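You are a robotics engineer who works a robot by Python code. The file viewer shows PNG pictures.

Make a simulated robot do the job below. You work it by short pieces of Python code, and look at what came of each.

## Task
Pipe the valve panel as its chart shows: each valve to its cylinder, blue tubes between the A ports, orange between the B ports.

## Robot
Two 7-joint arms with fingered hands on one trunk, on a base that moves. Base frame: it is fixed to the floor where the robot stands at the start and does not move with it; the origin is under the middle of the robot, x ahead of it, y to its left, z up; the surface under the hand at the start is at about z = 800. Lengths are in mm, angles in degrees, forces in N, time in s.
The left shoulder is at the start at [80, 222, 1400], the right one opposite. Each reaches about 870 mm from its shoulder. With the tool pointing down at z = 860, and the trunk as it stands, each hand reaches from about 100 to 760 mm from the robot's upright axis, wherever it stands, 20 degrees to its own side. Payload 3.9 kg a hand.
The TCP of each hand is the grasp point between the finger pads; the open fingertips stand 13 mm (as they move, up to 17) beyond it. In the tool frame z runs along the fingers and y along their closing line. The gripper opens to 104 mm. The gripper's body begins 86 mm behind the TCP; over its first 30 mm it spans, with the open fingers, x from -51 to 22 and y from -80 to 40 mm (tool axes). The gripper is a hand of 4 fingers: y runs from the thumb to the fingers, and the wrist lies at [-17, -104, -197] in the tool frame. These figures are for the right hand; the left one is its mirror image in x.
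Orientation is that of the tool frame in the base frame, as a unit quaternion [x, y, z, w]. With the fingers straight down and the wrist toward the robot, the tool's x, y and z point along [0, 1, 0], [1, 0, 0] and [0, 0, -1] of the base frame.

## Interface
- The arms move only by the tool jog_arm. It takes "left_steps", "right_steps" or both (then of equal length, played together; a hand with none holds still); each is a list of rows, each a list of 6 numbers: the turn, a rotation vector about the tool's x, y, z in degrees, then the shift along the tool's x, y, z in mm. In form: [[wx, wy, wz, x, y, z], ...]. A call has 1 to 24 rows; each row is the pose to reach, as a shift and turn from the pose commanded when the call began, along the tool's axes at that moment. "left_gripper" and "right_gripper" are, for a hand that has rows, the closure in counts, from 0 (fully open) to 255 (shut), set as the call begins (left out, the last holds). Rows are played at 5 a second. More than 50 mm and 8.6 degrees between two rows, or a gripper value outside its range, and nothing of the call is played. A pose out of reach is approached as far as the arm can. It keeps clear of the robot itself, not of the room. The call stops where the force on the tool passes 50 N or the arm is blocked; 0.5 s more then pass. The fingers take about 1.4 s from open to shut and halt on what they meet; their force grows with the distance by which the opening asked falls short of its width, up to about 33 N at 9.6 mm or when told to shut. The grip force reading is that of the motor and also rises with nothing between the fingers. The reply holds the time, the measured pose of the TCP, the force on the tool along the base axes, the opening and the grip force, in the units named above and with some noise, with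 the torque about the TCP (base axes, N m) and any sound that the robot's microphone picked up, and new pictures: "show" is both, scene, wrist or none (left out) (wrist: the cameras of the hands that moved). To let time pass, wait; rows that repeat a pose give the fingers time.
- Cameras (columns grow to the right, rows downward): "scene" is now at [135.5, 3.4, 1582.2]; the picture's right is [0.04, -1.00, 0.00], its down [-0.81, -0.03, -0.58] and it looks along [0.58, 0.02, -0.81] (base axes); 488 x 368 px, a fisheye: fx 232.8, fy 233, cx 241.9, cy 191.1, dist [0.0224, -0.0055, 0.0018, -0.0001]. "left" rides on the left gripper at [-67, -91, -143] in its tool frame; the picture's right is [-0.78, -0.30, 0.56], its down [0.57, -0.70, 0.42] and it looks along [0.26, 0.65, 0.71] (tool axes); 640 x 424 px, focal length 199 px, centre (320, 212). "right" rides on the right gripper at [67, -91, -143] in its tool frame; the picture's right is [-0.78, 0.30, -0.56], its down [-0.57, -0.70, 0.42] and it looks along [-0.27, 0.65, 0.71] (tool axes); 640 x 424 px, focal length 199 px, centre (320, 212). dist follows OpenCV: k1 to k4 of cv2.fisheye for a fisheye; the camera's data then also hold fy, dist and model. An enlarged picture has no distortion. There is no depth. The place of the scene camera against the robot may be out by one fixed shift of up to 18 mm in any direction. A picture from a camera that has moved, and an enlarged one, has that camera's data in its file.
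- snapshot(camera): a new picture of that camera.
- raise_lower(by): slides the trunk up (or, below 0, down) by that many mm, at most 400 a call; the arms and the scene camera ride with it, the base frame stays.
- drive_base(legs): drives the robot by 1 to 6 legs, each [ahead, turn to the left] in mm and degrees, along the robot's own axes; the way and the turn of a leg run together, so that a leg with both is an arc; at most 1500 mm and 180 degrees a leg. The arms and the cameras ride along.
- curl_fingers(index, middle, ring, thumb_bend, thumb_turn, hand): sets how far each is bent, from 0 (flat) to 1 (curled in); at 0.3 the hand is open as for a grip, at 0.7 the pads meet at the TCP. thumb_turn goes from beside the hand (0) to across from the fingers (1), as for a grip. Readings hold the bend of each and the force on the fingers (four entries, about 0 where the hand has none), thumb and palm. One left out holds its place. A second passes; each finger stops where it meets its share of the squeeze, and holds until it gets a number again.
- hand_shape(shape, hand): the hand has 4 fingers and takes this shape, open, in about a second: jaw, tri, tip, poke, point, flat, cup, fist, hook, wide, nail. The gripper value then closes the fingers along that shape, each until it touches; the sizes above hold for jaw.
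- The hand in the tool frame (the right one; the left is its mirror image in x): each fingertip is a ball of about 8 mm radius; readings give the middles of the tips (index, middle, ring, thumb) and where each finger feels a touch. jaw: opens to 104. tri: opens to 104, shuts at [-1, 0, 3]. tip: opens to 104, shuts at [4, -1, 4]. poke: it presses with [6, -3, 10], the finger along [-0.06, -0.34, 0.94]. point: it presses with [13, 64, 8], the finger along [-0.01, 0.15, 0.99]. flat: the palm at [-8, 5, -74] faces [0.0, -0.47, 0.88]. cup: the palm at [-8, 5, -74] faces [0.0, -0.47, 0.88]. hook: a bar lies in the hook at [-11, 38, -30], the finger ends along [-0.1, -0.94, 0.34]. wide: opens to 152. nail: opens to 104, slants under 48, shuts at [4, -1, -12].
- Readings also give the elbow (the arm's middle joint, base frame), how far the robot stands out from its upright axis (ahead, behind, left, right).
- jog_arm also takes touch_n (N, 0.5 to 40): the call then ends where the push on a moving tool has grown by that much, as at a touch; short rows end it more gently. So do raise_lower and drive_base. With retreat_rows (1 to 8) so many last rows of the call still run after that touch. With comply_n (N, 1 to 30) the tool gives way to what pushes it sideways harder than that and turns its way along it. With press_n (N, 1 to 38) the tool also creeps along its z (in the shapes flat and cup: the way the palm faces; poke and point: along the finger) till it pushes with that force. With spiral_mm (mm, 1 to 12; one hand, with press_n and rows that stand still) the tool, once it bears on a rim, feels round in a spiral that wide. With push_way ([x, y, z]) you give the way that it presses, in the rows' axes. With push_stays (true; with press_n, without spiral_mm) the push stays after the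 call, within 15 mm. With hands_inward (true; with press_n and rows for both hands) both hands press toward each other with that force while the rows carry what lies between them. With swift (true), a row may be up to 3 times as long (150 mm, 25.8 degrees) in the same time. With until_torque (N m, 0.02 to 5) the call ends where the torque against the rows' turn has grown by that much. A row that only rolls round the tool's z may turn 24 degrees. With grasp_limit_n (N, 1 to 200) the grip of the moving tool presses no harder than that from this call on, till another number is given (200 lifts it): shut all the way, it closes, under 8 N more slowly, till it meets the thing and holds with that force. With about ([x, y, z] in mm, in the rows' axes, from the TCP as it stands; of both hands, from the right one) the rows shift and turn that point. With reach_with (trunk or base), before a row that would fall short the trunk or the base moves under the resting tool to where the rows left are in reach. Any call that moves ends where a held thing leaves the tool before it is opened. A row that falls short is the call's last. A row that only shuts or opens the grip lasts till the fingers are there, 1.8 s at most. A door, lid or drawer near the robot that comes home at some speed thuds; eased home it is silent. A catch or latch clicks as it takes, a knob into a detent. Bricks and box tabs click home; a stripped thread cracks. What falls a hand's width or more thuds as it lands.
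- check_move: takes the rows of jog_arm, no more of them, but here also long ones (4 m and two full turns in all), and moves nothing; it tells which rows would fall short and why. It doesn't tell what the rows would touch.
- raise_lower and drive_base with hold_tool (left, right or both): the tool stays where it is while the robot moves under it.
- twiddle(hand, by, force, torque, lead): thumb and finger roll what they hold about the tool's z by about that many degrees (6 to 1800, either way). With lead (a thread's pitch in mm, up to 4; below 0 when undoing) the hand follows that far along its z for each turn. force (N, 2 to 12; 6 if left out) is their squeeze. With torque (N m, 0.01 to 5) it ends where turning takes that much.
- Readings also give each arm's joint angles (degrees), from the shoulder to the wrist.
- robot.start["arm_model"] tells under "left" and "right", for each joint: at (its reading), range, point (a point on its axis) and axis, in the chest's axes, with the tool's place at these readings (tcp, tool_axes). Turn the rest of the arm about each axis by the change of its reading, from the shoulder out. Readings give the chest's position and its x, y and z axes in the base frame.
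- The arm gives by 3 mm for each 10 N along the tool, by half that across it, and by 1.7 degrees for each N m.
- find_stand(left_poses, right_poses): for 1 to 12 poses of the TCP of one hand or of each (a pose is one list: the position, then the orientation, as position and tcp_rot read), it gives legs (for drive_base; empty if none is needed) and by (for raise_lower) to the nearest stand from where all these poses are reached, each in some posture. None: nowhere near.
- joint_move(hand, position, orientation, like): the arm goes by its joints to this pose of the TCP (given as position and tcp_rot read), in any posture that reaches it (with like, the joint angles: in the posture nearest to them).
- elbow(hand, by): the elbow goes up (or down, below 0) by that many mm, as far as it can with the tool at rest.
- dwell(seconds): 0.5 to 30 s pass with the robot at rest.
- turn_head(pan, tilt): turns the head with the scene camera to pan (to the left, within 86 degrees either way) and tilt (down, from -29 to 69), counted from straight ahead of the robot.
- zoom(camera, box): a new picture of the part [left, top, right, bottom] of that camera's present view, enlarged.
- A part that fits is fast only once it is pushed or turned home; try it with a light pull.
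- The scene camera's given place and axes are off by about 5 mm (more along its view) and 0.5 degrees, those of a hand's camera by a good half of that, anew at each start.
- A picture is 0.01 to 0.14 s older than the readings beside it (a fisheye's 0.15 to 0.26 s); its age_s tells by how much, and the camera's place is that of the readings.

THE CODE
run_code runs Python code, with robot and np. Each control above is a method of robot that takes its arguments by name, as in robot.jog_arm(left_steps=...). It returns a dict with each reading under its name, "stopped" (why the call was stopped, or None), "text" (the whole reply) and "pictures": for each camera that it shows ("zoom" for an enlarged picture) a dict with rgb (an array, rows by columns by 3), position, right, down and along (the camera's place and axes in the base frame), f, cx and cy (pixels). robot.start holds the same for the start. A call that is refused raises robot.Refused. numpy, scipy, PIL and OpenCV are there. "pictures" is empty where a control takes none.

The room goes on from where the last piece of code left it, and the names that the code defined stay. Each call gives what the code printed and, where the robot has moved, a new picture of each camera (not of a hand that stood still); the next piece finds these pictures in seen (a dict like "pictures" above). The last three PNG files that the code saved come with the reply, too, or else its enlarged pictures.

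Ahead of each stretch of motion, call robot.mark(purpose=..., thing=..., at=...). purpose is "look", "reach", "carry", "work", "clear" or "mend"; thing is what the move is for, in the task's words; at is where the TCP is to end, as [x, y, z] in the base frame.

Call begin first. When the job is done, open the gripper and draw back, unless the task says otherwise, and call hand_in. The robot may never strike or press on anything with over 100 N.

Request:
begin()

```text
The code runs in /workdir/runs/start0.
t: 0.0
left_position: [493.0, 234.0, 1294.5]
left_tcp_rot: [0.707, 0.707, 0.001, 0.0]
left_ft_force: [0.3, -0.1, -0.7]
left_wrist_torque: [0.0, -0.04, 0.0]
left_gripper_width: 103.7
left_grip_force: 0.1
left_shape: jaw
left_bend: [0.3, 0.3, 0.3, 0.3, 0.98]
left_finger forces: [0.1, 0.1, 0.1, 0.1, 0.0, 0.1]
left_fingertips: [[-11.6, 59.3, 2.7], [11.6, 59.4, 4.0], [34.9, 60.0, -0.2], [-0.3, -59.3, 1.7]]
left_joint angles: [28.8, 87.0, -14.6, 140.9, 67.2, -80.3, 61.4]
left_elbow: [158.0, 504.6, 1403.3]
right_position: [477.5, -201.1, 1304.1]
right_tcp_rot: [0.707, 0.707, 0.0, 0.001]
right_ft_force: [-0.3, -0.6, -0.6]
right_wrist_torque: [-0.02, 0.01, -0.01]
right_gripper_width: 103.6
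right_grip_force: 0.1
right_shape: jaw
right_bend: [0.3, 0.3, 0.3, 0.3, 0.98]
right_finger forces: [0.1, 0.0, 0.0, 0.0, 0.0, 0.0]
right_fingertips: [[12.1, 58.9, 2.8], [-10.9, 60.0, 4.7], [-35.1, 58.7, 0.5], [0.3, -59.9, 1.4]]
right_joint angles: [45.1, 86.4, -21.0, 124.0, -103.9, 82.2, -131.2]
right_elbow: [184.0, -494.7, 1425.1]
trunk travel left (down, up): [-850.0, 90.0]
robot x, y, heading: [0.1, 0.3, -0.3]
stands out: [570.0, 235.0, 570.0, 563.0]
chest position: [-0.4, 0.7, 1396.9]
chest axes: [[1.0, 0.0, -0.0002], [0.0, 1.0, 0.0], [0.0002, 0.0, 1.0]]
head pan, tilt: [2.3, 54.3]
at 0 s; pictures: scene, right, left
```

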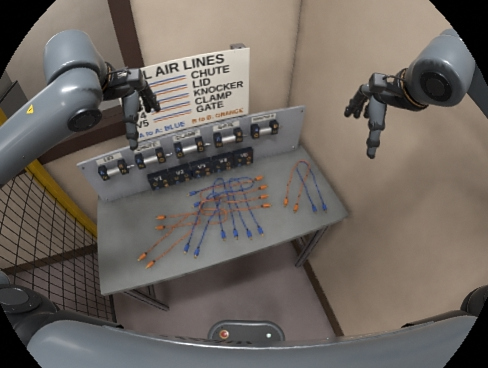

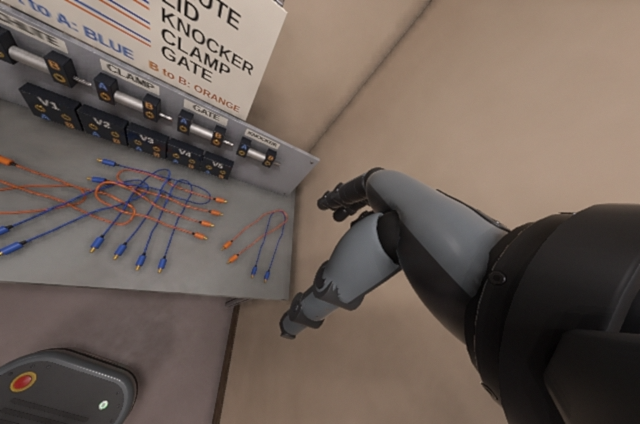

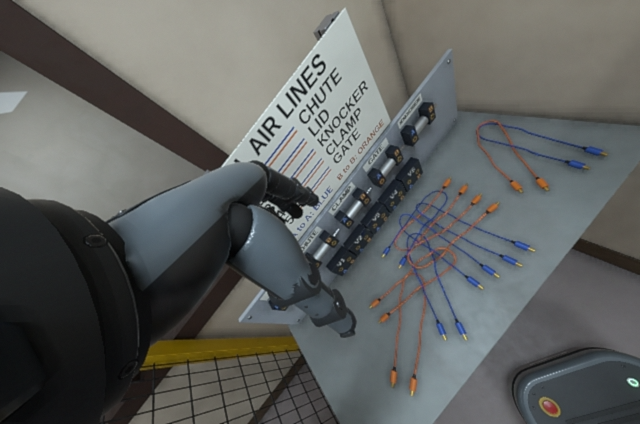

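```python
import numpy as np, cv2, time
from PIL import Image
print(robot.start.keys())
for k,v in robot.start['pictures'].items():
    print(k,{a:b for a,b in v.items() if a!='rgb'})
print(robot.start['arm_model'])
z1=robot.zoom(camera='scene',box=[100,40,280,160])
z2=robot.zoom(camera='scene',box=[80,100,320,220])
z3=robot.zoom(camera='scene',box=[120,150,340,290])
print(z1['text'])
print({a:b for a,b in z1['pictures']['zoom'].items() if a!='rgb'})
```

```text
dict_keys(['stopped', 'text', 't', 'left_position', 'left_tcp_rot', 'left_ft_force', 'left_wrist_torque', 'left_gripper_width', 'left_grip_force', 'left_shape', 'left_bend', 'left_finger forces', 'left_fingertips', 'left_joint angles', 'left_elbow', 'right_position', 'right_tcp_rot', 'right_ft_force', 'right_wrist_torque', 'right_gripper_width', 'right_grip_force', 'right_shape', 'right_bend', 'right_finger forces', 'right_fingertips', 'right_joint angles', 'right_elbow', 'trunk travel left (down, up)', 'robot x, y, heading', 'stands out', 'chest position', 'chest axes', 'head pan, tilt', 'pictures', 'arm_model'])
scene {'position': array([ 135.5,    3.4, 1582.2]), 'right': array([ 0.0398, -0.9992,  0.    ]), 'down': array([-0.8117, -0.0323, -0.5832]), 'along': array([ 0.5828,  0.0232, -0.8123]), 'f': 232.8, 'cx': 241.9, 'cy': 191.1, 'fy': 233.0, 'dist': array([ 0.0224, -0.0055,  0.0018, -0.0001]), 'model': 'fisheye', 'age_s': 0.255}
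right {'position': array([ 387.6, -135.3, 1446.1]), 'right': array([ 0.2958, -0.7762,  0.5568]), 'down': array([-0.7027, -0.5716, -0.4236]), 'along': array([ 0.6472, -0.2659, -0.7145]), 'f': 198.8, 'cx': 320.0, 'cy': 212.0, 'age_s': 0.093}
left {'position': array([ 402.9,  168. , 1437.9]), 'right': array([-0.2965, -0.775 , -0.5582]), 'down': array([-0.7003,  0.5738, -0.4248]), 'along': array([ 0.6494,  0.2649, -0.7128]), 'f': 198.8, 'cx': 320.0, 'cy': 212.0, 'age_s': 0.106}
{'left': {'at': [28.78, 86.99, -14.62, 140.87, 67.24, -80.26, 61.43], 'range': [[-66.0, 170.0], [-23.0, 147.0], [-147.0, 147.0], [2.0, 144.0], [-164.0, 164.0], [-115.0, 115.0], [-172.0, 172.0]], 'point': [[69.8, 153.5, 0.1], [79.7, 222.3, 2.5], [94.1, 307.8, 1.5], [156.4, 502.7, 5.7], [233.9, 423.1, 26.8], [387.9, 252.0, 93.8], [421.0, 251.9, 49.9]], 'axis': [[0.0, -0.9553, -0.2955], [0.8764, -0.1423, 0.4601], [-0.1662, -0.986, 0.0117], [0.2162, -0.048, -0.9752], [-0.4782, 0.8656, -0.1487], [-0.7013, -0.4783, -0.5286], [-0.602, 0.0001, 0.7985]], 'slides': [False, False, False, False, False, False, False], 'tcp': [492.4, 235.1, -102.7], 'tool_axes': [[0.0, 1.0, -0.0001], [1.0, 0.0, 0.0002], [0.0002, -0.0001, -1.0]]}, 'right': {'at': [45.08, 86.39, -20.99, 124.01, -103.93, 82.23, -131.17], 'range': [[-66.0, 170.0], [-23.0, 147.0], [-147.0, 147.0], [2.0, 144.0], [-164.0, 164.0], [-115.0, 115.0], [-172.0, 172.0]], 'point': [[69.8, -153.5, 0.1], [84.3, -221.3, 5.8], [106.1, -305.2, 9.0], [183.7, -493.6, 27.4], [270.6, -432.0, 65.5], [373.2, -218.7, 103.6], [406.3, -218.7, 59.7]], 'axis': [[0.0, -0.9553, 0.2955], [-0.706, -0.2093, -0.6766], [0.2515, -0.9672, 0.0368], [-0.3652, -0.0596, 0.929], [0.6024, 0.7457, 0.2847], [-0.601, 0.6584, -0.4531], [0.602, -0.0001, -0.7985]], 'slides': [False, False, False, False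, False, False, False], 'tcp': [477.7, -201.9, -92.9], 'tool_axes': [[0.0002, 1.0, 0.0001], [1.0, -0.0002, 0.0002], [0.0002, 0.0001, -1.0]]}}
2.07 times; it has an f, cx and cy of its own
{'position': array([ 135.5,    3.4, 1582.2]), 'right': array([ 0.0398, -0.9992,  0.    ]), 'down': array([-0.8117, -0.0323, -0.5832]), 'along': array([ 0.5828,  0.0232, -0.8123]), 'f': 481.2, 'cx': 395.9, 'cy': 487.1, 'age_s': 0.255}
at 0 s; pictures: 002_zoom.png, 003_zoom.png, 004_zoom.png
```

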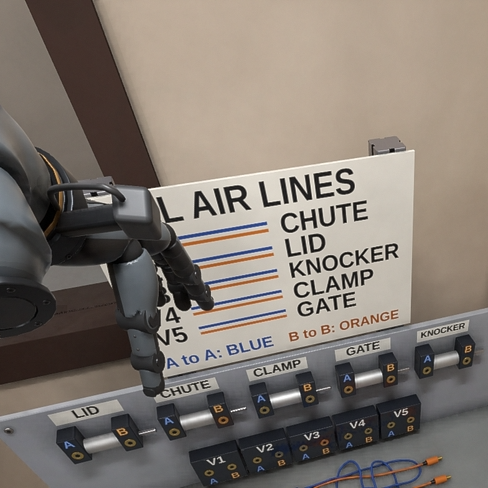

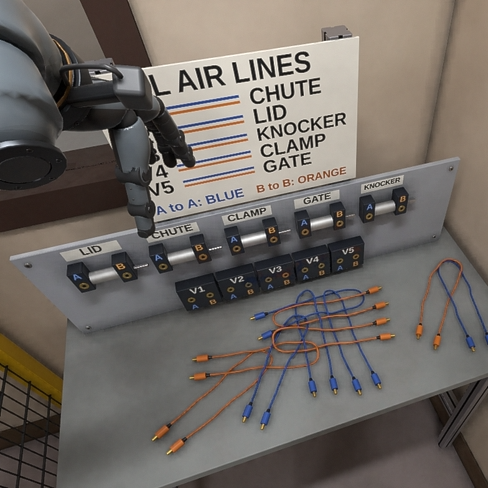

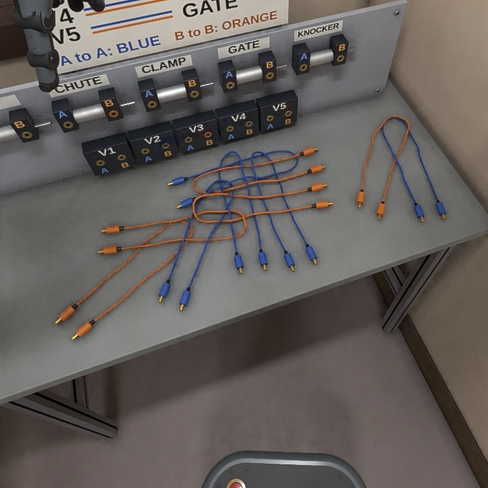

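```python
def Z(cam,box):
    return robot.zoom(camera=cam,box=box)['pictures']['zoom']
def save(name,imgs,scale=1):
    ims=[im['rgb'] if isinstance(im,dict) else im for im in imgs]
    h=max(i.shape[0] for i in ims)
    ims=[np.pad(i,((0,h-i.shape[0]),(0,0),(0,0))) for i in ims]
    a=np.hstack(ims)
    if scale!=1: a=cv2.resize(a,None,fx=scale,fy=scale,interpolation=cv2.INTER_CUBIC)
    Image.fromarray(a).save(name)
a=Z('scene',[140,130,210,200]); b=Z('scene',[195,120,265,190])
save('a.png',[a,b],1.5)
c=Z('scene',[130,190,220,280]); d=Z('scene',[195,165,285,255])
save('b.png',[c,d],1.5)
e=Z('scene',[265,150,335,220]); f=Z('scene',[85,125,165,205])
save('c.png',[e,f],1.5)
```

```text
at 0 s; pictures: a.png, b.png, c.png
```

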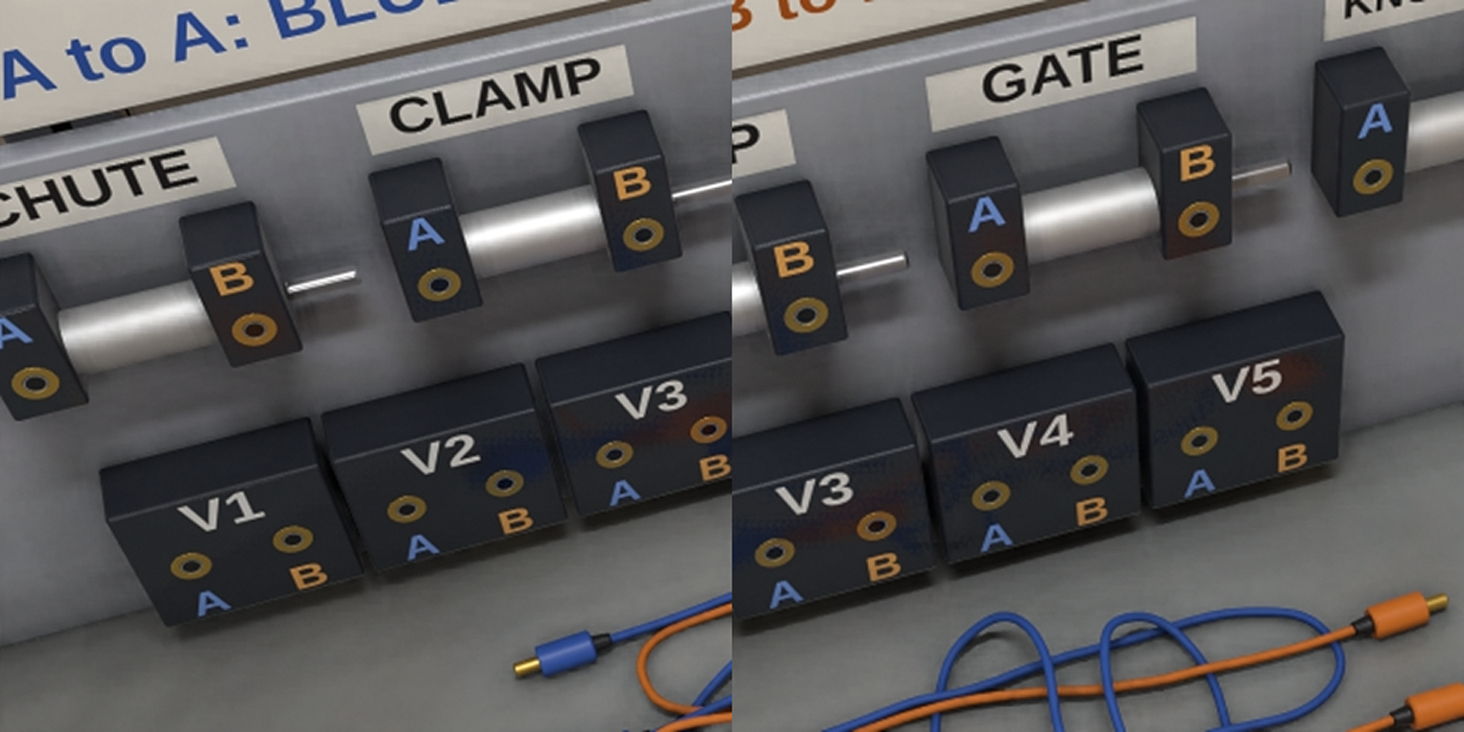

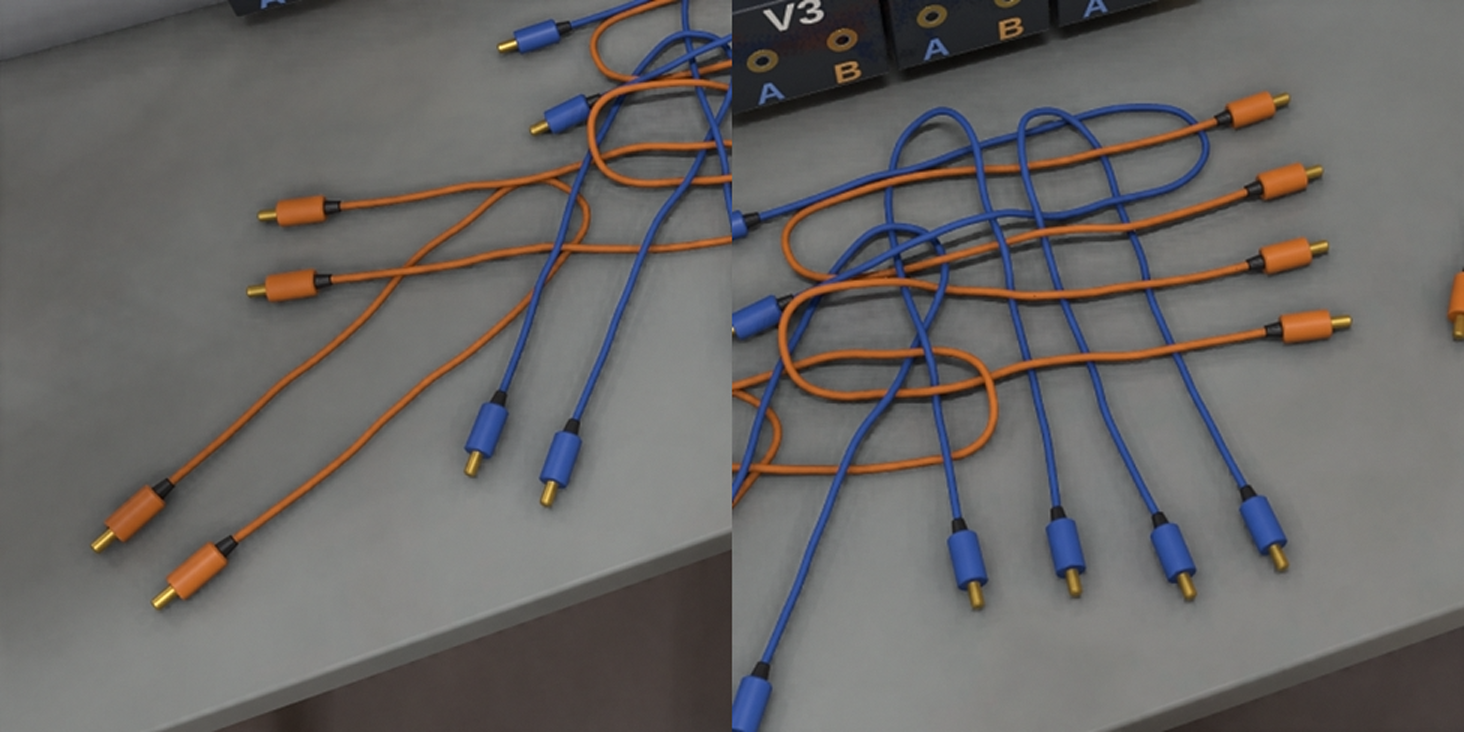

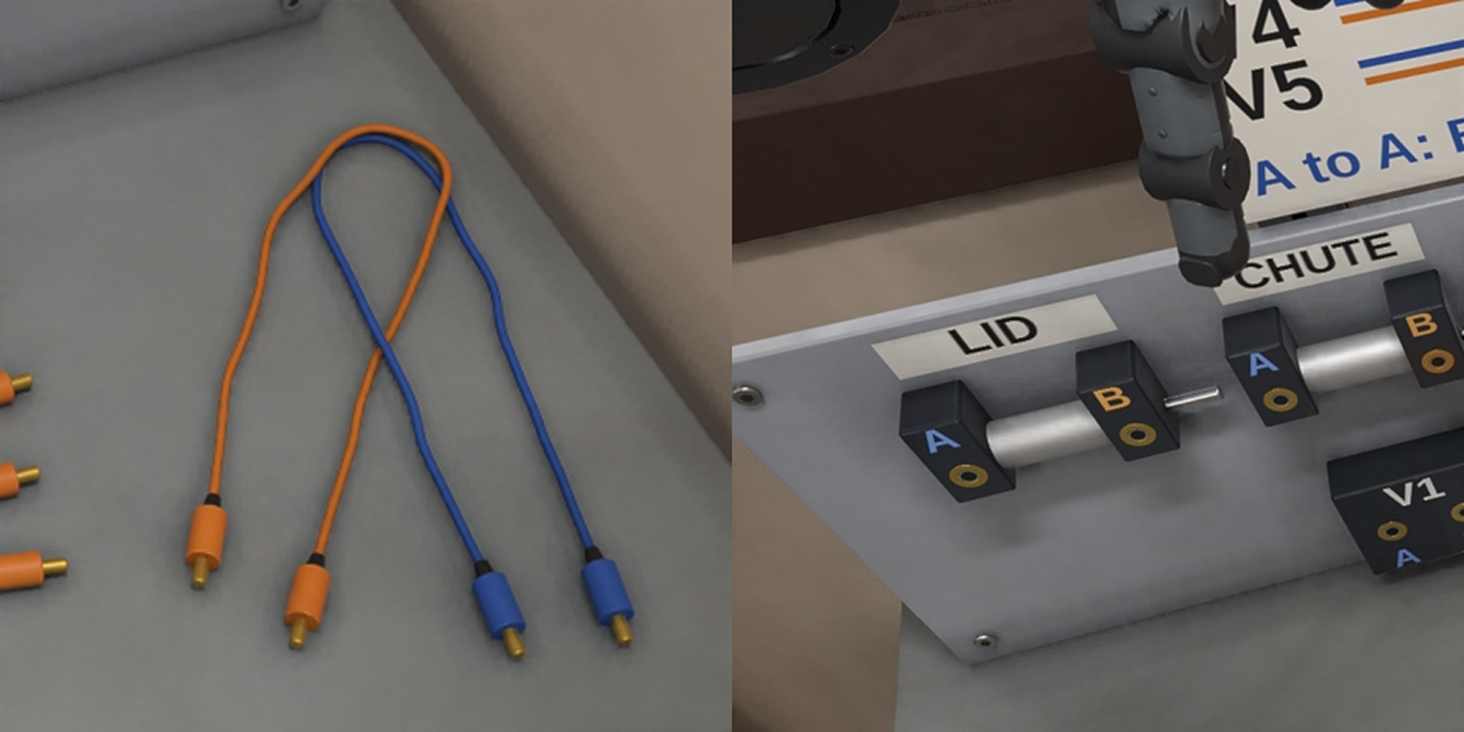

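```python
from scipy.spatial.transform import Rotation as Rot
from scipy.optimize import least_squares
def ray(p,u,v):
    x=(u-p['cx'])/p['f']; y=(v-p['cy'])/p.get('fy',p['f'])
    if p.get('model')=='fisheye':
        q=cv2.fisheye.undistortPoints(np.array([[[x,y]]],float),np.eye(3),np.array(p['dist'],float))[0,0]; x,y=q
    d=p['right']*x+p['down']*y+p['along']
    return np.array(p['position'],float),d/np.linalg.norm(d)
def proj(p,P):
    P=np.asarray(P,float); d=P-p['position']
    x=d@p['right']; y=d@p['down']; z=d@p['along']
    if p.get('model')=='fisheye':
        r=np.hypot(x,y); th=np.arctan2(r,z); k=p['dist']
        td=th*(1+k[0]*th**2+k[1]*th**4+k[2]*th**6+k[3]*th**8)
        return np.stack([p['cx']+p['f']*td*x/r,p['cy']+p['fy']*td*y/r],-1)
    return np.stack([p['cx']+p['f']*x/z,p['cy']+p['f']*y/z],-1)
def tri(rays):
    A=np.zeros((3,3));b=np.zeros(3)
    for o,d in rays:
        M=np.eye(3)-np.outer(d,d);A+=M;b+=M@o
    P=np.linalg.solve(A,b)
    return P,[float(np.linalg.norm(np.cross(P-o,d))) for o,d in rays]
def onz(p,u,v,z):
    o,d=ray(p,u,v); return o+d*(z-o[2])/d[2]
S={'a':a,'b':b,'c':c,'d':d,'e':e,'f':f}
r1=Z('right',[0,20,160,160]); r2=Z('right',[150,90,290,200])
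l1=Z('left',[300,170,420,290]); l2=Z('left',[350,90,460,200])
save('a.png',[r1,r2]); save('b.png',[l1,l2])
for p in (a,r1,r2,l1,l2): print(p['rgb'].shape,p['f'],p['cx'],p['cy'])
```

```text
(488, 488, 3) 1438.7 686.2 420.2
(424, 640, 3) 602.2 969.1 581.5
(424, 640, 3) 766.4 705.5 470.3
(424, 640, 3) 702.6 178.7 148.4
(424, 640, 3) 766.4 -7.6 470.3
at 0 s; pictures: a.png, b.png
```

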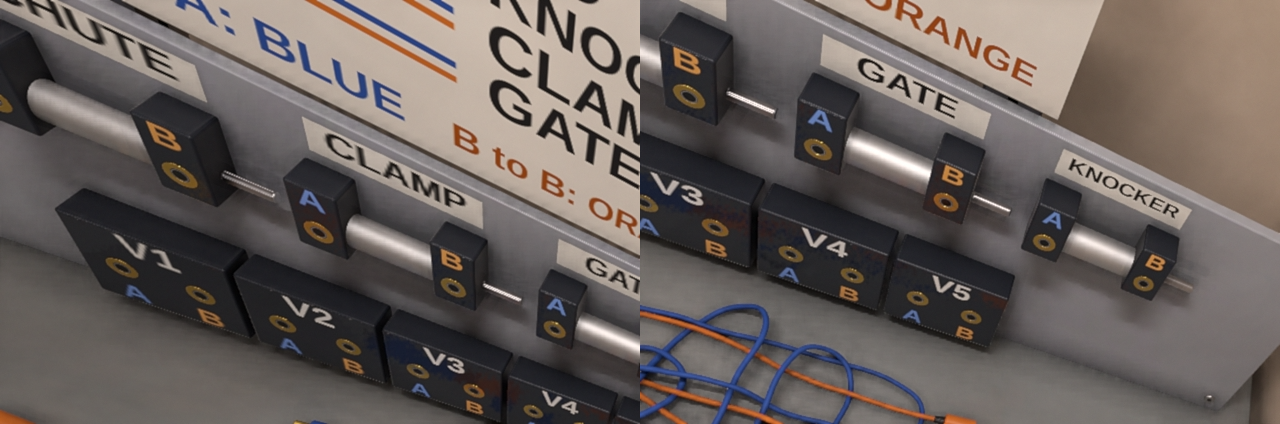

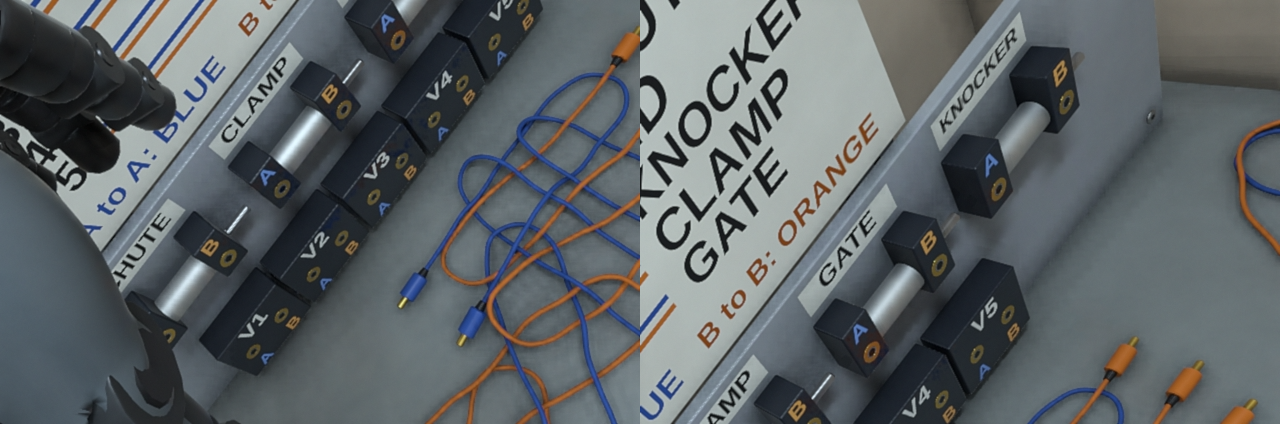

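```python
obs={}
def add(p,d,sc=1,off=0):
    for k,(u,v) in d.items():
        obs.setdefault(k,[]).append((p,(u-off+.5)/sc-.5,(v+.5)/sc-.5))
add(a,{'CHA':(36,383),'CHB':(254,329),'CLA':(439,284),'CLB':(643,234),'V1A':(190,566),'V1B':(293,539),'V2A':(406,509),'V2B':(504,483),'V3A':(614,454),'V3B':(707,429)},1.5)
add(b,{'GAA':(992,269),'GAB':(1198,219),'KNA':(1373,176),'V4A':(990,495),'V4B':(1089,470),'V5A':(1198,440),'V5B':(1293,415)},1.5,732)
add(f,{'LIA':(968,476),'LIB':(1137,434)},1.5,732)
add(r1,{'CHB':(180,174),'CLA':(319,232),'CLB':(453,289),'V1A':(121,267),'V1B':(200,295),'V2A':(282,324),'V2B':(348,347),'V3A':(417,371),'V3B':(476,391)})
add(r2,{'GAA':(817,149),'GAB':(946,202),'KNA':(1044,242),'KNB':(1143,283),'V4A':(790,253),'V4B':(851,275),'V5A':(917,298),'V5B':(971,317)},1,640)
add(l1,{'CHB':(229,258),'CLA':(283,190),'CLB':(343,108),'V1A':(253,353),'V1B':(281,315),'V2A':(313,275),'V2B':(340,239),'V3A':(373,197),'V3B':(401,161),'V4A':(433,120),'V4B':(461,85)})
add(l2,{'GAA':(872,351),'GAB':(939,265),'KNA':(998,189),'KNB':(1067,101),'V5A':(978,352),'V5B':(1008,314)},1,640)
np.set_printoptions(precision=1,suppress=True,linewidth=160)
for k,o in obs.items():
    if len(o)>1:
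        P,e_=tri([ray(*x) for x in o]); 
        P2,e2=tri([ray(*x) for x in o[-2:]])
        print(k,P,np.array(e_),P2,np.array(e2))
r3=Z('right',[70,150,240,280]); r4=Z('right',[200,190,320,290])
l3=Z('left',[360,270,500,400]); l4=Z('left',[430,160,550,300]); l5=Z('left',[480,100,620,210])
save('a.png',[r3,r4]); save('b.png',[l3,l4]); save('c.png',[l5])
```

```text
CHB [691.  327.3 980.3] [7.9 6.5 7.3] [697.9 339.9 964.9] [4. 4.]
CLA [717.  262.9 979.2] [9.4 6.8 7.7] [723.6 273.6 964.3] [3.8 3.8]
CLB [747.4 188.7 978.5] [10.2  9.   8.1] [752.9 196.9 966. ] [5.9 5.9]
V1A [668.5 385.3 859.6] [8.1 6.1 8.1] [676.2 401.9 838. ] [3.7 3.7]
V1B [684.3 345.6 859.9] [8.4 6.9 8.3] [691.4 359.6 840.7] [4.7 4.7]
V2A [701.9 301.6 859.2] [9.2 7.  8.4] [709.1 314.4 840. ] [4.5 4.5]
V2B [718.3 263.3 858.1] [10.1  7.5  8.8] [725.6 275.2 839.2] [4.8 4.8]
V3A [734.9 217.8 859.8] [10.3  7.7  8.6] [741.4 227.6 843.2] [5. 5.]
V3B [753.6 179.6 855.7] [10.4  7.4  8. ] [759.7 187.9 839.9] [4.5 4.5]
GAA [771.8 123.5 979.9] [11.   8.5  7.6] [776.3 130.1 969.2] [5.1 5.1]
GAB [803.1  49.5 977.7] [12.   9.   7.4] [806.6  55.1 968.2] [5. 5.]
KNA [829.3 -15.6 977.4] [13.   9.5  7.2] [831.8 -10.4 969. ] [5. 5.]
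V4A [768.5 134.7 859.3] [11.5  8.   8.5] [774.3 142.4 844.5] [4.8 4.8]
V4B [784.1  96.  858.1] [12.5  8.3  8.8] [789.8 103.3 843.4] [4.7 4.7]
V5A [799.4  50.  862.3] [11.2  8.9  7.6] [803.6  55.5 850.8] [5.5 5.5]
V5B [816.6  11.5 859.6] [12.2  9.1  7.7] [820.8  16.6 847.7] [5.2 5.2]
KNB [859.  -85.4 971.1] [5.2 5.2] [859.  -85.4 971.1] [5.2 5.2]
at 0 s; pictures: a.png, b.png, c.png
```

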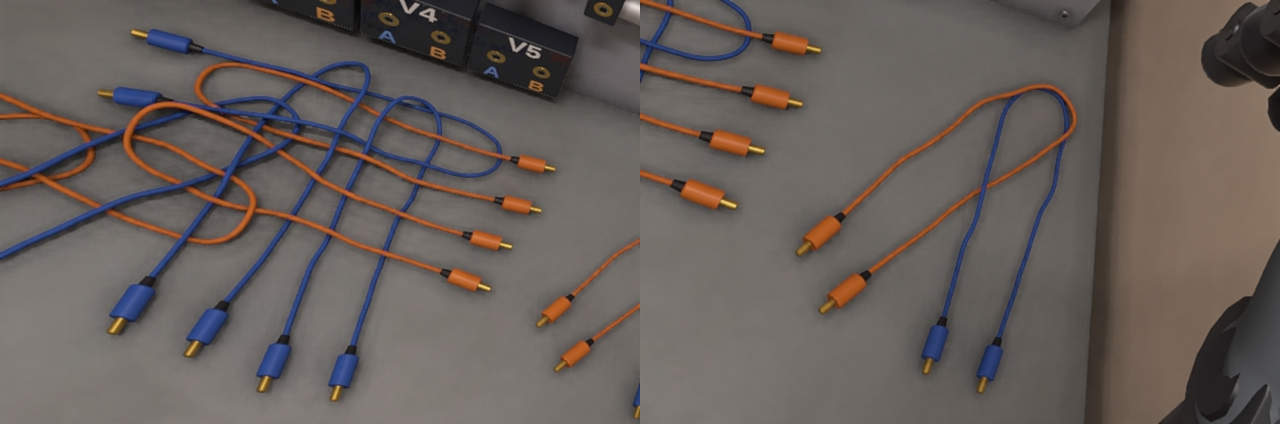

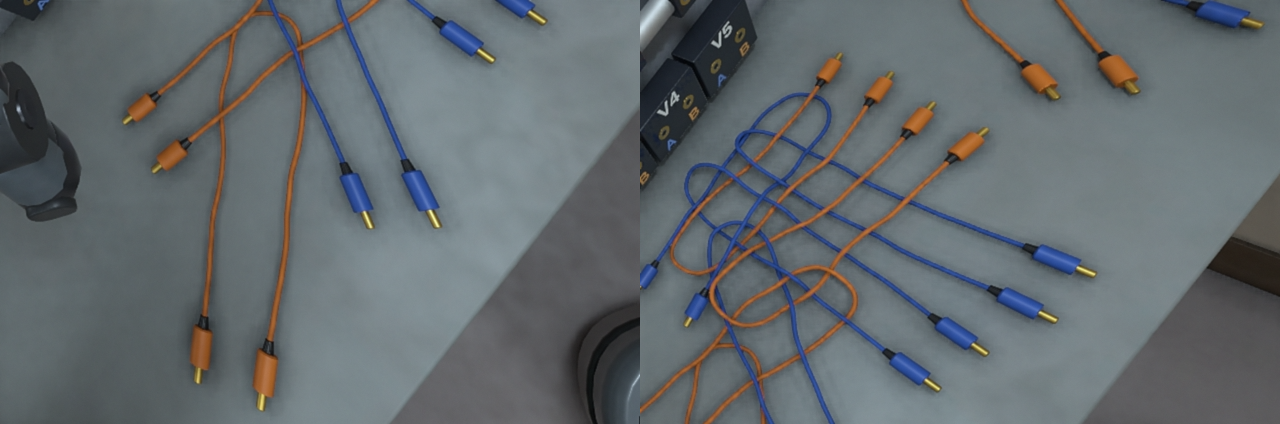

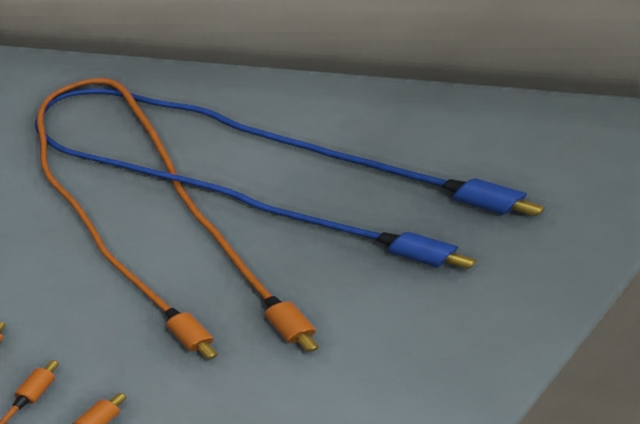

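```python
def hsvmask(rgb,col):
    h=cv2.cvtColor(rgb,cv2.COLOR_RGB2HSV).astype(int); H,Sa,V=h[...,0],h[...,1],h[...,2]
    if col=='B': return (H>100)&(H<125)&(Sa>110)&(V>60)
    if col=='O': return (H>3)&(H<17)&(Sa>120)&(V>70)
    if col=='G': return (H>=17)&(H<35)&(Sa>90)&(V>60)
def bodies(p,col,k):
    m=hsvmask(p['rgb'],col).astype(np.uint8)
    m=cv2.morphologyEx(m,cv2.MORPH_CLOSE,np.ones((3,3),np.uint8))
    m=cv2.morphologyEx(m,cv2.MORPH_OPEN,cv2.getStructuringElement(cv2.MORPH_ELLIPSE,(k,k)))
    n,l,st,ce=cv2.connectedComponentsWithStats(m)
    return [(ce[i],st[i,4]) for i in range(1,n)]
def near(p,col,uv,k=9):
    B=bodies(p,col,k); c_,ar=min(B,key=lambda x:np.linalg.norm(x[0]-uv))
    assert np.linalg.norm(c_-uv)<8,(uv,c_)
    return c_
def addb(p,d,sc=1,off=0):
    for k,(u,v) in d.items():
        uv=near(p,k[0],np.array([(u-off)/sc,v/sc]))
        obs.setdefault(k,[]).append((p,uv[0],uv[1]))
addb(c,{'O1a':(301,210),'O1b':(291,285),'O2a':(134,513),'O2b':(196,571),'B1a':(486,427),'B1b':(561,457),'B2a':(536,37)},1.5)
addb(d,{'O3a':(1251,110),'O3b':(1283,182),'O4a':(1286,256),'O4b':(1307,326),'B3a':(967,558),'B3b':(1066,545),'B4a':(1173,550),'B4b':(1262,521)},1.5,732)
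addb(e,{'O5a':(206,533),'O5b':(307,595),'B5a':(499,602),'B5b':(608,590)},1.5)
addb(r3,{'B2a':(170,42),'O3a':(532,164),'O3b':(517,205),'O4a':(486,241),'O4b':(464,280),'B3a':(132,302),'B3b':(207,326),'B4a':(274,360),'B4b':(343,370)})
addb(r4,{'O5a':(822,233),'O5b':(847,291),'B5a':(935,342),'B5b':(989,362)},1,640)
addb(l3,{'O1a':(141,108),'O1b':(172,155),'O2a':(201,348),'O2b':(265,373),'B1a':(356,193),'B1b':(421,191)})
addb(l4,{'O3a':(829,70),'O3b':(878,89),'O4a':(918,121),'O4b':(966,146),'B3a':(910,369),'B3b':(957,333),'B4a':(1020,304),'B4b':(1057,260)},1,640)
addb(l5,{'O5a':(189,331),'O5b':(290,321),'B5a':(423,249),'B5b':(489,196)})
SP={'V1A':-2,'V1B':-2,'V2A':-1,'V2B':-1,'V3A':0,'V3B':0,'V4A':1,'V4B':1,'V5A':2,'V5B':2,'LIA':-2,'LIB':-2,'CHA':-1,'CHB':-1,'CLA':0,'CLB':0,'GAA':1,'GAB':1,'KNA':2,'KNB':2}
def portpos(k,g):
    x0,y0,psi,zv,zc,pv,hv,pc,hc,sc,dc=g
    n=np.array([np.cos(psi),np.sin(psi),0]); s=np.array([np.sin(psi),-np.cos(psi),0]); sg=-1 if k[2]=='A' else 1
    if k[0]=='V': return np.array([x0,y0,zv])+s*(SP[k]*pv+sg*hv)
    return np.array([x0,y0,zc])+s*(SP[k]*pc+sg*hc+sc)+n*dc
plugs=[k for k in obs if k not in SP]
camid=lambda p: int(np.argmin([np.linalg.norm(p['position']-robot.start['pictures'][c_]['position']) for c_ in ('scene','left','right')]))
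def adj(p,e6):
    R=Rot.from_rotvec(e6[3:]).as_matrix(); q=dict(p); q['position']=p['position']+e6[:3]
    for k in('right','down','along'): q[k]=R@p[k]
    return q
def res(x):
    g=x[:11]; ce=x[11:29].reshape(3,6); zp=x[29]; pp=x[30:].reshape(-1,2); r=[]
    for k,o in obs.items():
        P=portpos(k,g) if k in SP else np.r_[pp[plugs.index(k)],zp]
        for p,u,v in o: r+=list((proj(adj(p,ce[camid(p)]),P)-[u,v])/0.7)
    r+=list(ce[0,:3]/10)+list(ce[1:,:3].ravel()/2.5)+list(ce[0,3:]/np.radians(.5))+list(ce[1:,3:].ravel()/np.radians(.4))
    return np.array(r)
x0=np.r_[745,200,.38,855,975,90,21,150,40,0,0,np.zeros(18),808,np.array([onz(*obs[k][0],808)[:2] for k in plugs]).ravel()]
so=least_squares(res,x0,x_scale='jac',loss='soft_l1'); X=so.x
cov=np.linalg.inv(so.jac.T@so.jac); sd=np.sqrt(np.diag(cov))
print('g',X[:11],np.degrees(X[2]),'sd',sd[:11]); print('zp',X[29],sd[29]); print('rms',np.sqrt(np.mean(so.fun**2)))
CE=X[11:29].reshape(3,6); print(CE[:,:3],np.degrees(CE[:,3:]))
G=X[:11].copy(); ZP=X[29]
for k,pp in zip(plugs,X[30:].reshape(-1,2)): print(k,pp)
```

```text
g [746.  205.9   0.4 848.7 970.4  91.   21.3 151.5  40.4 -30.   -0.2] 21.67115203375848 sd [5.7 3.5 0.  8.3 6.9 1.1 0.3 1.8 0.5 0.4 0.9]
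zp 802.1185366462346 8.605857587161966
rms 0.7779568741860003
[[ 0.3 16.6 -9.4]
 [ 0.8 -0.2 -2.5]
 [-0.8 -0.3  4.5]] [[ 0.1  0.3 -0.2]
 [-0.2  0.4  0.2]
 [-0.1 -0.4  0.1]]
O1a [545.6 352.2]
O1b [501.4 346.4]
O2a [379.2 391.3]
O2b [353.5 353.8]
B1a [427.8 229.4]
B1b [414.3 190.3]
B2a [664.1 243.1]
O3a [752.8 -29.7]
O3b [705.5 -46. ]
O4a [658.4 -46.8]
O4b [616.4 -55.8]
B3a [487.  101.7]
B3b [494.8  57.3]
B4a [493.8   8.3]
B4b [509.1 -32.8]
O5a [ 636.6 -135.2]
O5b [ 609.2 -173.4]
B5a [ 608.4 -248.7]
B5b [ 616.3 -293.1]
at 0 s; pictures: none, as the robot has not moved
```

```python
res2=lambda x: np.r_[res(x),(x[29]-808)/2,(x[5]-90)/.3,(x[7]-150)/.5]
so=least_squares(res2,X,x_scale='jac',loss='soft_l1'); X=so.x
CE=X[11:29].reshape(3,6); G=X[:11].copy(); ZP=X[29]
print('g',G,np.degrees(G[2]),ZP); print(CE[:,:3],np.degrees(CE[:,3:]))
PSI=G[2]; Nn=np.array([np.cos(PSI),np.sin(PSI),0]); Ss=np.array([np.sin(PSI),-np.cos(PSI),0]); UP=np.array([0,0,1.]); O0=np.array([G[0],G[1],0])
def topan(P): P=np.asarray(P,float); return np.array([(P-O0)@Ss,(P-O0)@Nn,P[2]])
def frompan(s,n,z): return O0+Ss*s+Nn*n+UP*z
for k,pp in zip(plugs,X[30:].reshape(-1,2)): print(k,pp,topan(np.r_[pp,ZP]))
def topview(pics,s0,s1,n0,n1,z,sc=2):
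    ss=np.arange(s0,s1,1/sc); nn=np.arange(n1,n0,-1/sc)
    P=O0+ss[None,:,None]*Ss+nn[:,None,None]*Nn+UP*z
    out=np.zeros(P.shape[:2]+(3,),np.uint8); best=np.full(P.shape[:2],-1e9)
    for p in pics:
        uv=proj(p,P).astype(np.float32); h,w=p['rgb'].shape[:2]
        m=np.minimum(np.minimum(uv[...,0],w-1-uv[...,0]),np.minimum(uv[...,1],h-1-uv[...,1]))
        im=cv2.remap(p['rgb'],uv[...,0],uv[...,1],cv2.INTER_CUBIC)
        k=(m>best)&(m>0); out[k]=im[k]; best[k]=m[k]
    return out
def grid(im,s0,n1,sc,step=50):
    im=im.copy(); h,w=im.shape[:2]
    for s in range(int(np.ceil(s0/step))*step,int(s0+w/sc),step):
        x=int((s-s0)*sc); cv2.line(im,(x,0),(x,8),(255,255,0),1); cv2.putText(im,str(s),(x+2,20),0,.4,(255,255,0),1)
    for n in range(int(np.floor(n1/step))*step,int(n1-h/sc),-step):
        y=int((n1-n)*sc); cv2.line(im,(0,y),(8,y),(255,255,0),1); cv2.putText(im,str(n),(10,y+4),0,.4,(255,255,0),1)
    return im
tiles=[adj(Z('scene',[u,v,u+60,v+60]),CE[0]) for u in range(90,340,48) for v in range(150,290,45)]
tv=topview(tiles,-480,520,-450,60,806,1.6); Image.fromarray(grid(tv,-480,60,1.6)).save('a.png')
tv=topview(tiles,-120,200,-240,0,806,4.5); Image.fromarray(grid(tv,-120,0,4.5)).save('b.png')
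```

```text
g [742.3 203.9   0.4 854.3 974.7  90.1  21.1 150.   40.  -29.7  -0.1] 21.668131433325613 808.0723124782808
[[  2.5  16.6 -10.9]
 [  0.6  -1.6  -2.6]
 [ -0.8   0.8   4.2]] [[ 0.1  0.3 -0.2]
 [-0.2  0.4  0.2]
 [-0.1 -0.3  0.1]]
O1a [544.  348.8] [-207.9 -130.8  808.1]
O1b [500.2 343.1] [-218.8 -173.7  808.1]
O2a [379.1 387.6] [-304.8 -269.7  808.1]
O2b [353.7 350.5] [-279.7 -307.1  808.1]
B1a [427.2 227.2] [-138.  -284.2  808.1]
B1b [413.8 188.6] [-107.  -310.9  808.1]
B2a [661.2 240.8] [-64.2 -61.7 808.1]
O3a [749.1 -29.4] [219.4 -79.9 808.1]
O3b [702.3 -45.5] [ 217.1 -129.3  808.1]
O4a [655.7 -46.3] [ 200.5 -172.9  808.1]
O4b [614.  -55.2] [ 193.4 -214.9  808.1]
B3a [485.9 100.8] [   1.2 -276.4  808.1]
B3b [493.5  56.8] [  44.9 -285.5  808.1]
B4a [492.6   8.3] [  89.6 -304.3  808.1]
B4b [507.7 -32.4] [ 133.  -305.3  808.1]
O5a [ 634.  -133.9] [ 274.  -225.4  808.1]
O5b [ 606.9 -171.7] [ 299.1 -264.5  808.1]
B5a [ 606.1 -246.2] [ 368.1 -292.8  808.1]
B5b [ 613.9 -290.2] [ 411.8 -301.8  808.1]
at 0 s; pictures: a.png, b.png
```

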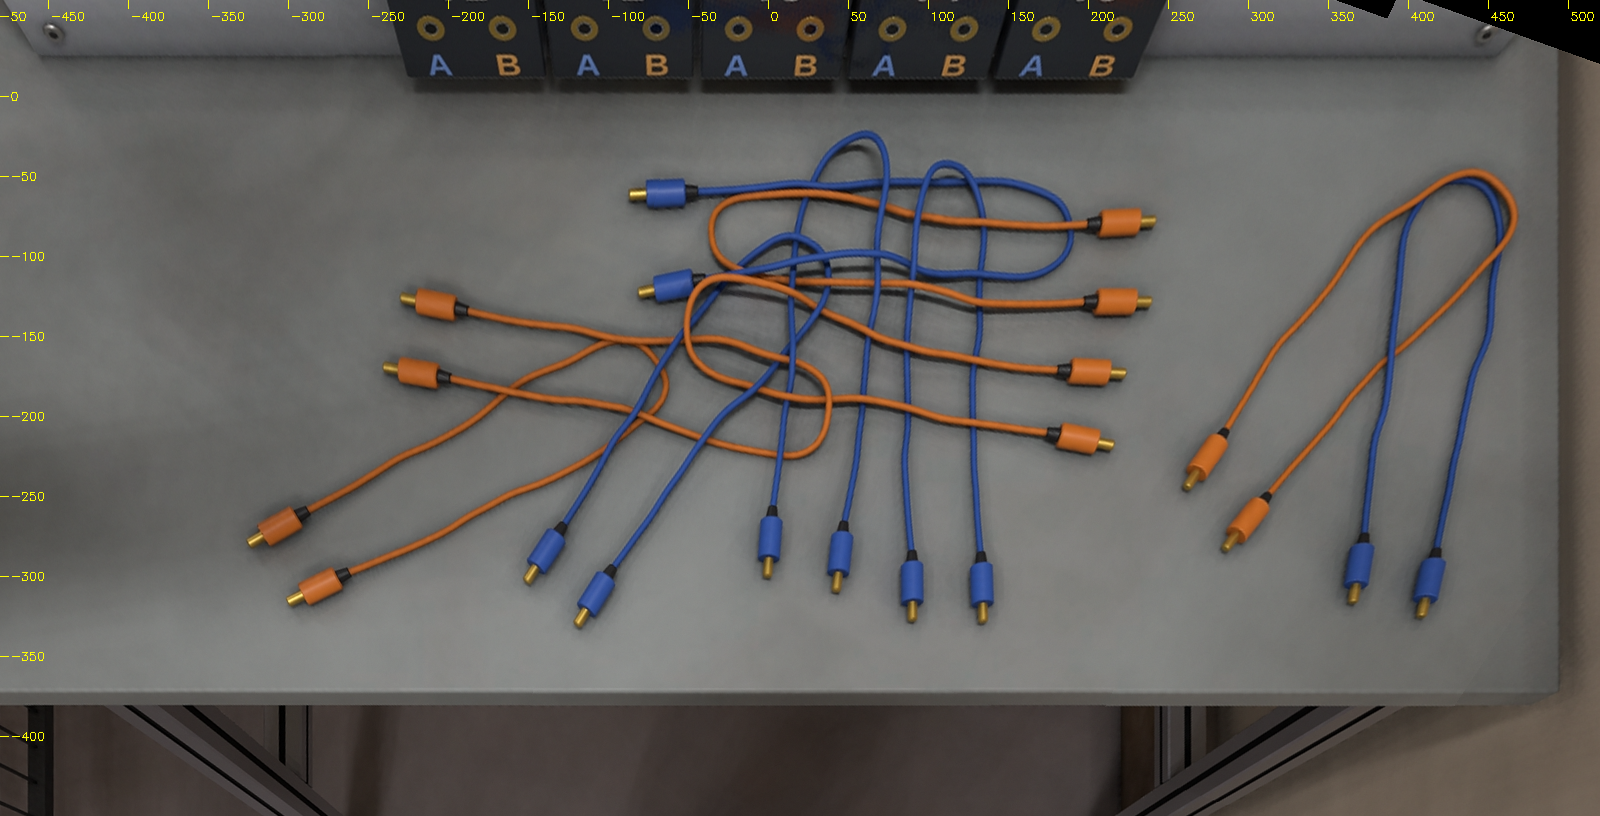

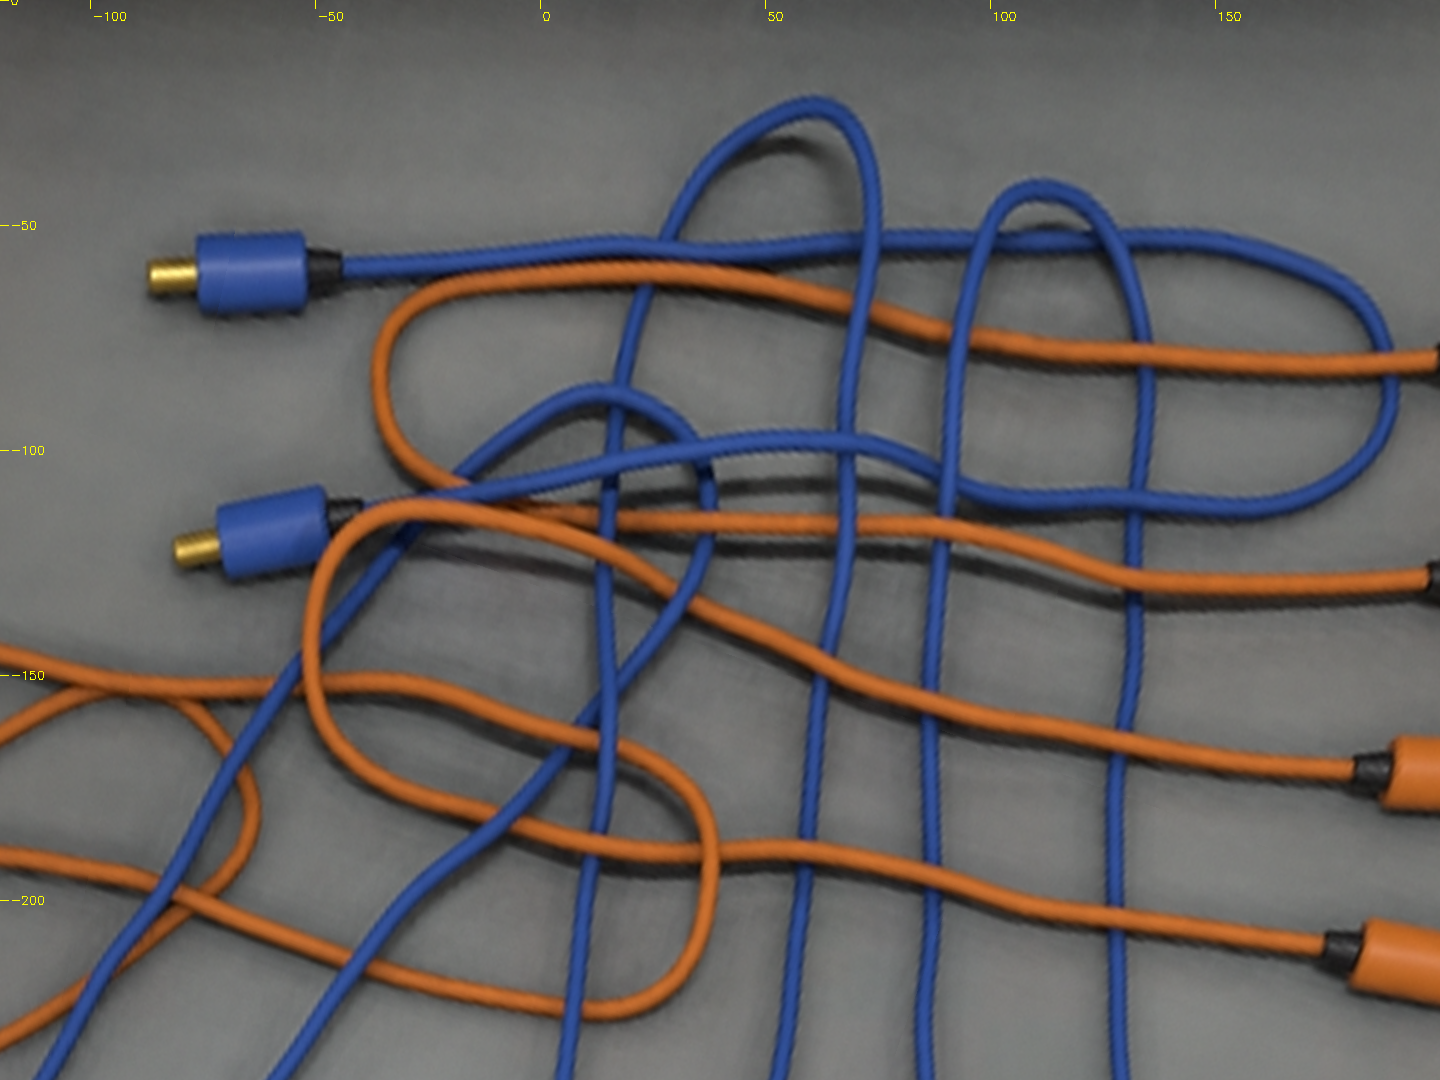

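```python
sc0=adj(robot.start['pictures']['scene'],CE[0])
big=[adj(Z('scene',[u,v,u+150,v+150]),CE[0]) for u in (20,130,240,330) for v in (20,120,210)]
tv=topview(big,-1300,1300,-1200,900,0,0.5); Image.fromarray(grid(tv,-1300,900,.5,200)).save('a.png')
# panel plane view
def frontview(pics,s0,s1,z0,z1,n,sc=2):
    ss=np.arange(s0,s1,1/sc); zz=np.arange(z1,z0,-1/sc)
    P=O0+ss[None,:,None]*Ss+n*Nn+UP*zz[:,None,None]
    out=np.zeros(P.shape[:2]+(3,),np.uint8); best=np.full(P.shape[:2],-1e9)
    for p in pics:
        uv=proj(p,P).astype(np.float32); h,w=p['rgb'].shape[:2]
        m=np.minimum(np.minimum(uv[...,0],w-1-uv[...,0]),np.minimum(uv[...,1],h-1-uv[...,1]))
        im=cv2.remap(p['rgb'],uv[...,0],uv[...,1],cv2.INTER_CUBIC)
        k=(m>best)&(m>0); out[k]=im[k]; best[k]=m[k]
    return out
t2=[adj(Z('scene',[u,v,u+70,v+70]),CE[0]) for u in range(70,300,55) for v in range(40,200,55)]
fv=frontview(t2,-500,500,780,1400,35,1.2); Image.fromarray(grid(fv,-500,1400,1.2)).save('b.png')
AM=robot.start['arm_model']
def fk(h,q,full=False):
    m=AM[h]; R=np.eye(3); t=np.zeros(3); pts=[];axs=[]
    for i in range(7):
        ax=np.array(m['axis'][i],float); ax/=np.linalg.norm(ax); p=np.array(m['point'][i],float)
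        pts.append(R@p+t); axs.append(R@ax)
        th=np.radians(q[i]-m['at'][i]); K=np.array([[0,-ax[2],ax[1]],[ax[2],0,-ax[0]],[-ax[1],ax[0],0]])
        Ri=np.eye(3)+np.sin(th)*K+(1-np.cos(th))*K@K
        t=R@(p-Ri@p)+t; R=R@Ri
    P=R@np.array(m['tcp'])+t; Rt=R@np.array(m['tool_axes']).T
    return (P,Rt,np.array(pts),np.array(axs)) if full else (P,Rt)
for h in ('left','right'):
    P,Rt,pts,axs=fk(h,AM[h]['at'],True)
    print(h,np.linalg.norm(pts[3]-pts[1]),np.linalg.norm(pts[5]-pts[3]),(pts[4:]-P)@Rt,np.round(axs[6]@Rt,3).tolist())
    for q in ([0,0,0,2,0,0,0],[0,20,0,90,0,0,0]):
        P,Rt,pts,axs=fk(h,q,True); print(q,P,pts[3],pts[5],np.round(Rt.T,2).tolist())
```

```text
left 290.71857525792876 352.42637528993197 [[ 188.  -258.5 -129.6]
 [  16.9 -104.5 -196.5]
 [  16.8  -71.4 -152.6]] [0.0, -0.602, -0.799]
[0, 0, 0, 2, 0, 0, 0] [  54.8  267.9 -851.6] [  99.6  223.1 -289.1] [  81.8  284.7 -630.7] [[-0.0, 1.0, 0.0], [0.82, 0.0, -0.57], [-0.57, 0.0, -0.82]]
[0, 20, 0, 90, 0, 0, 0] [ 660.2  386.2 -316.9] [  99.6  322.  -271.7] [ 440.4  390.1 -278.5] [[-0.0, 0.94, 0.34], [0.6, -0.27, 0.75], [0.8, 0.21, -0.57]]
right 290.6788778016043 342.47145866480616 [[-230.1 -207.  -158.5]
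 [ -16.8 -104.5 -196.5]
 [ -16.8  -71.4 -152.6]] [-0.0, 0.602, 0.799]
[0, 0, 0, 2, 0, 0, 0] [  54.5 -267.8 -851.6] [  99.5 -223.1 -289.1] [  81.7 -284.6 -630.7] [[0.0, 1.0, -0.0], [0.82, -0.0, -0.57], [-0.57, -0.0, -0.82]]
[0, 20, 0, 90, 0, 0, 0] [ 660.2 -386.1 -317.1] [  99.5 -322.  -271.6] [ 440.4 -390.  -278.6] [[-0.0, 0.94, -0.34], [0.6, 0.27, 0.75], [0.8, -0.21, -0.57]]
at 0 s; pictures: a.png, b.png
```

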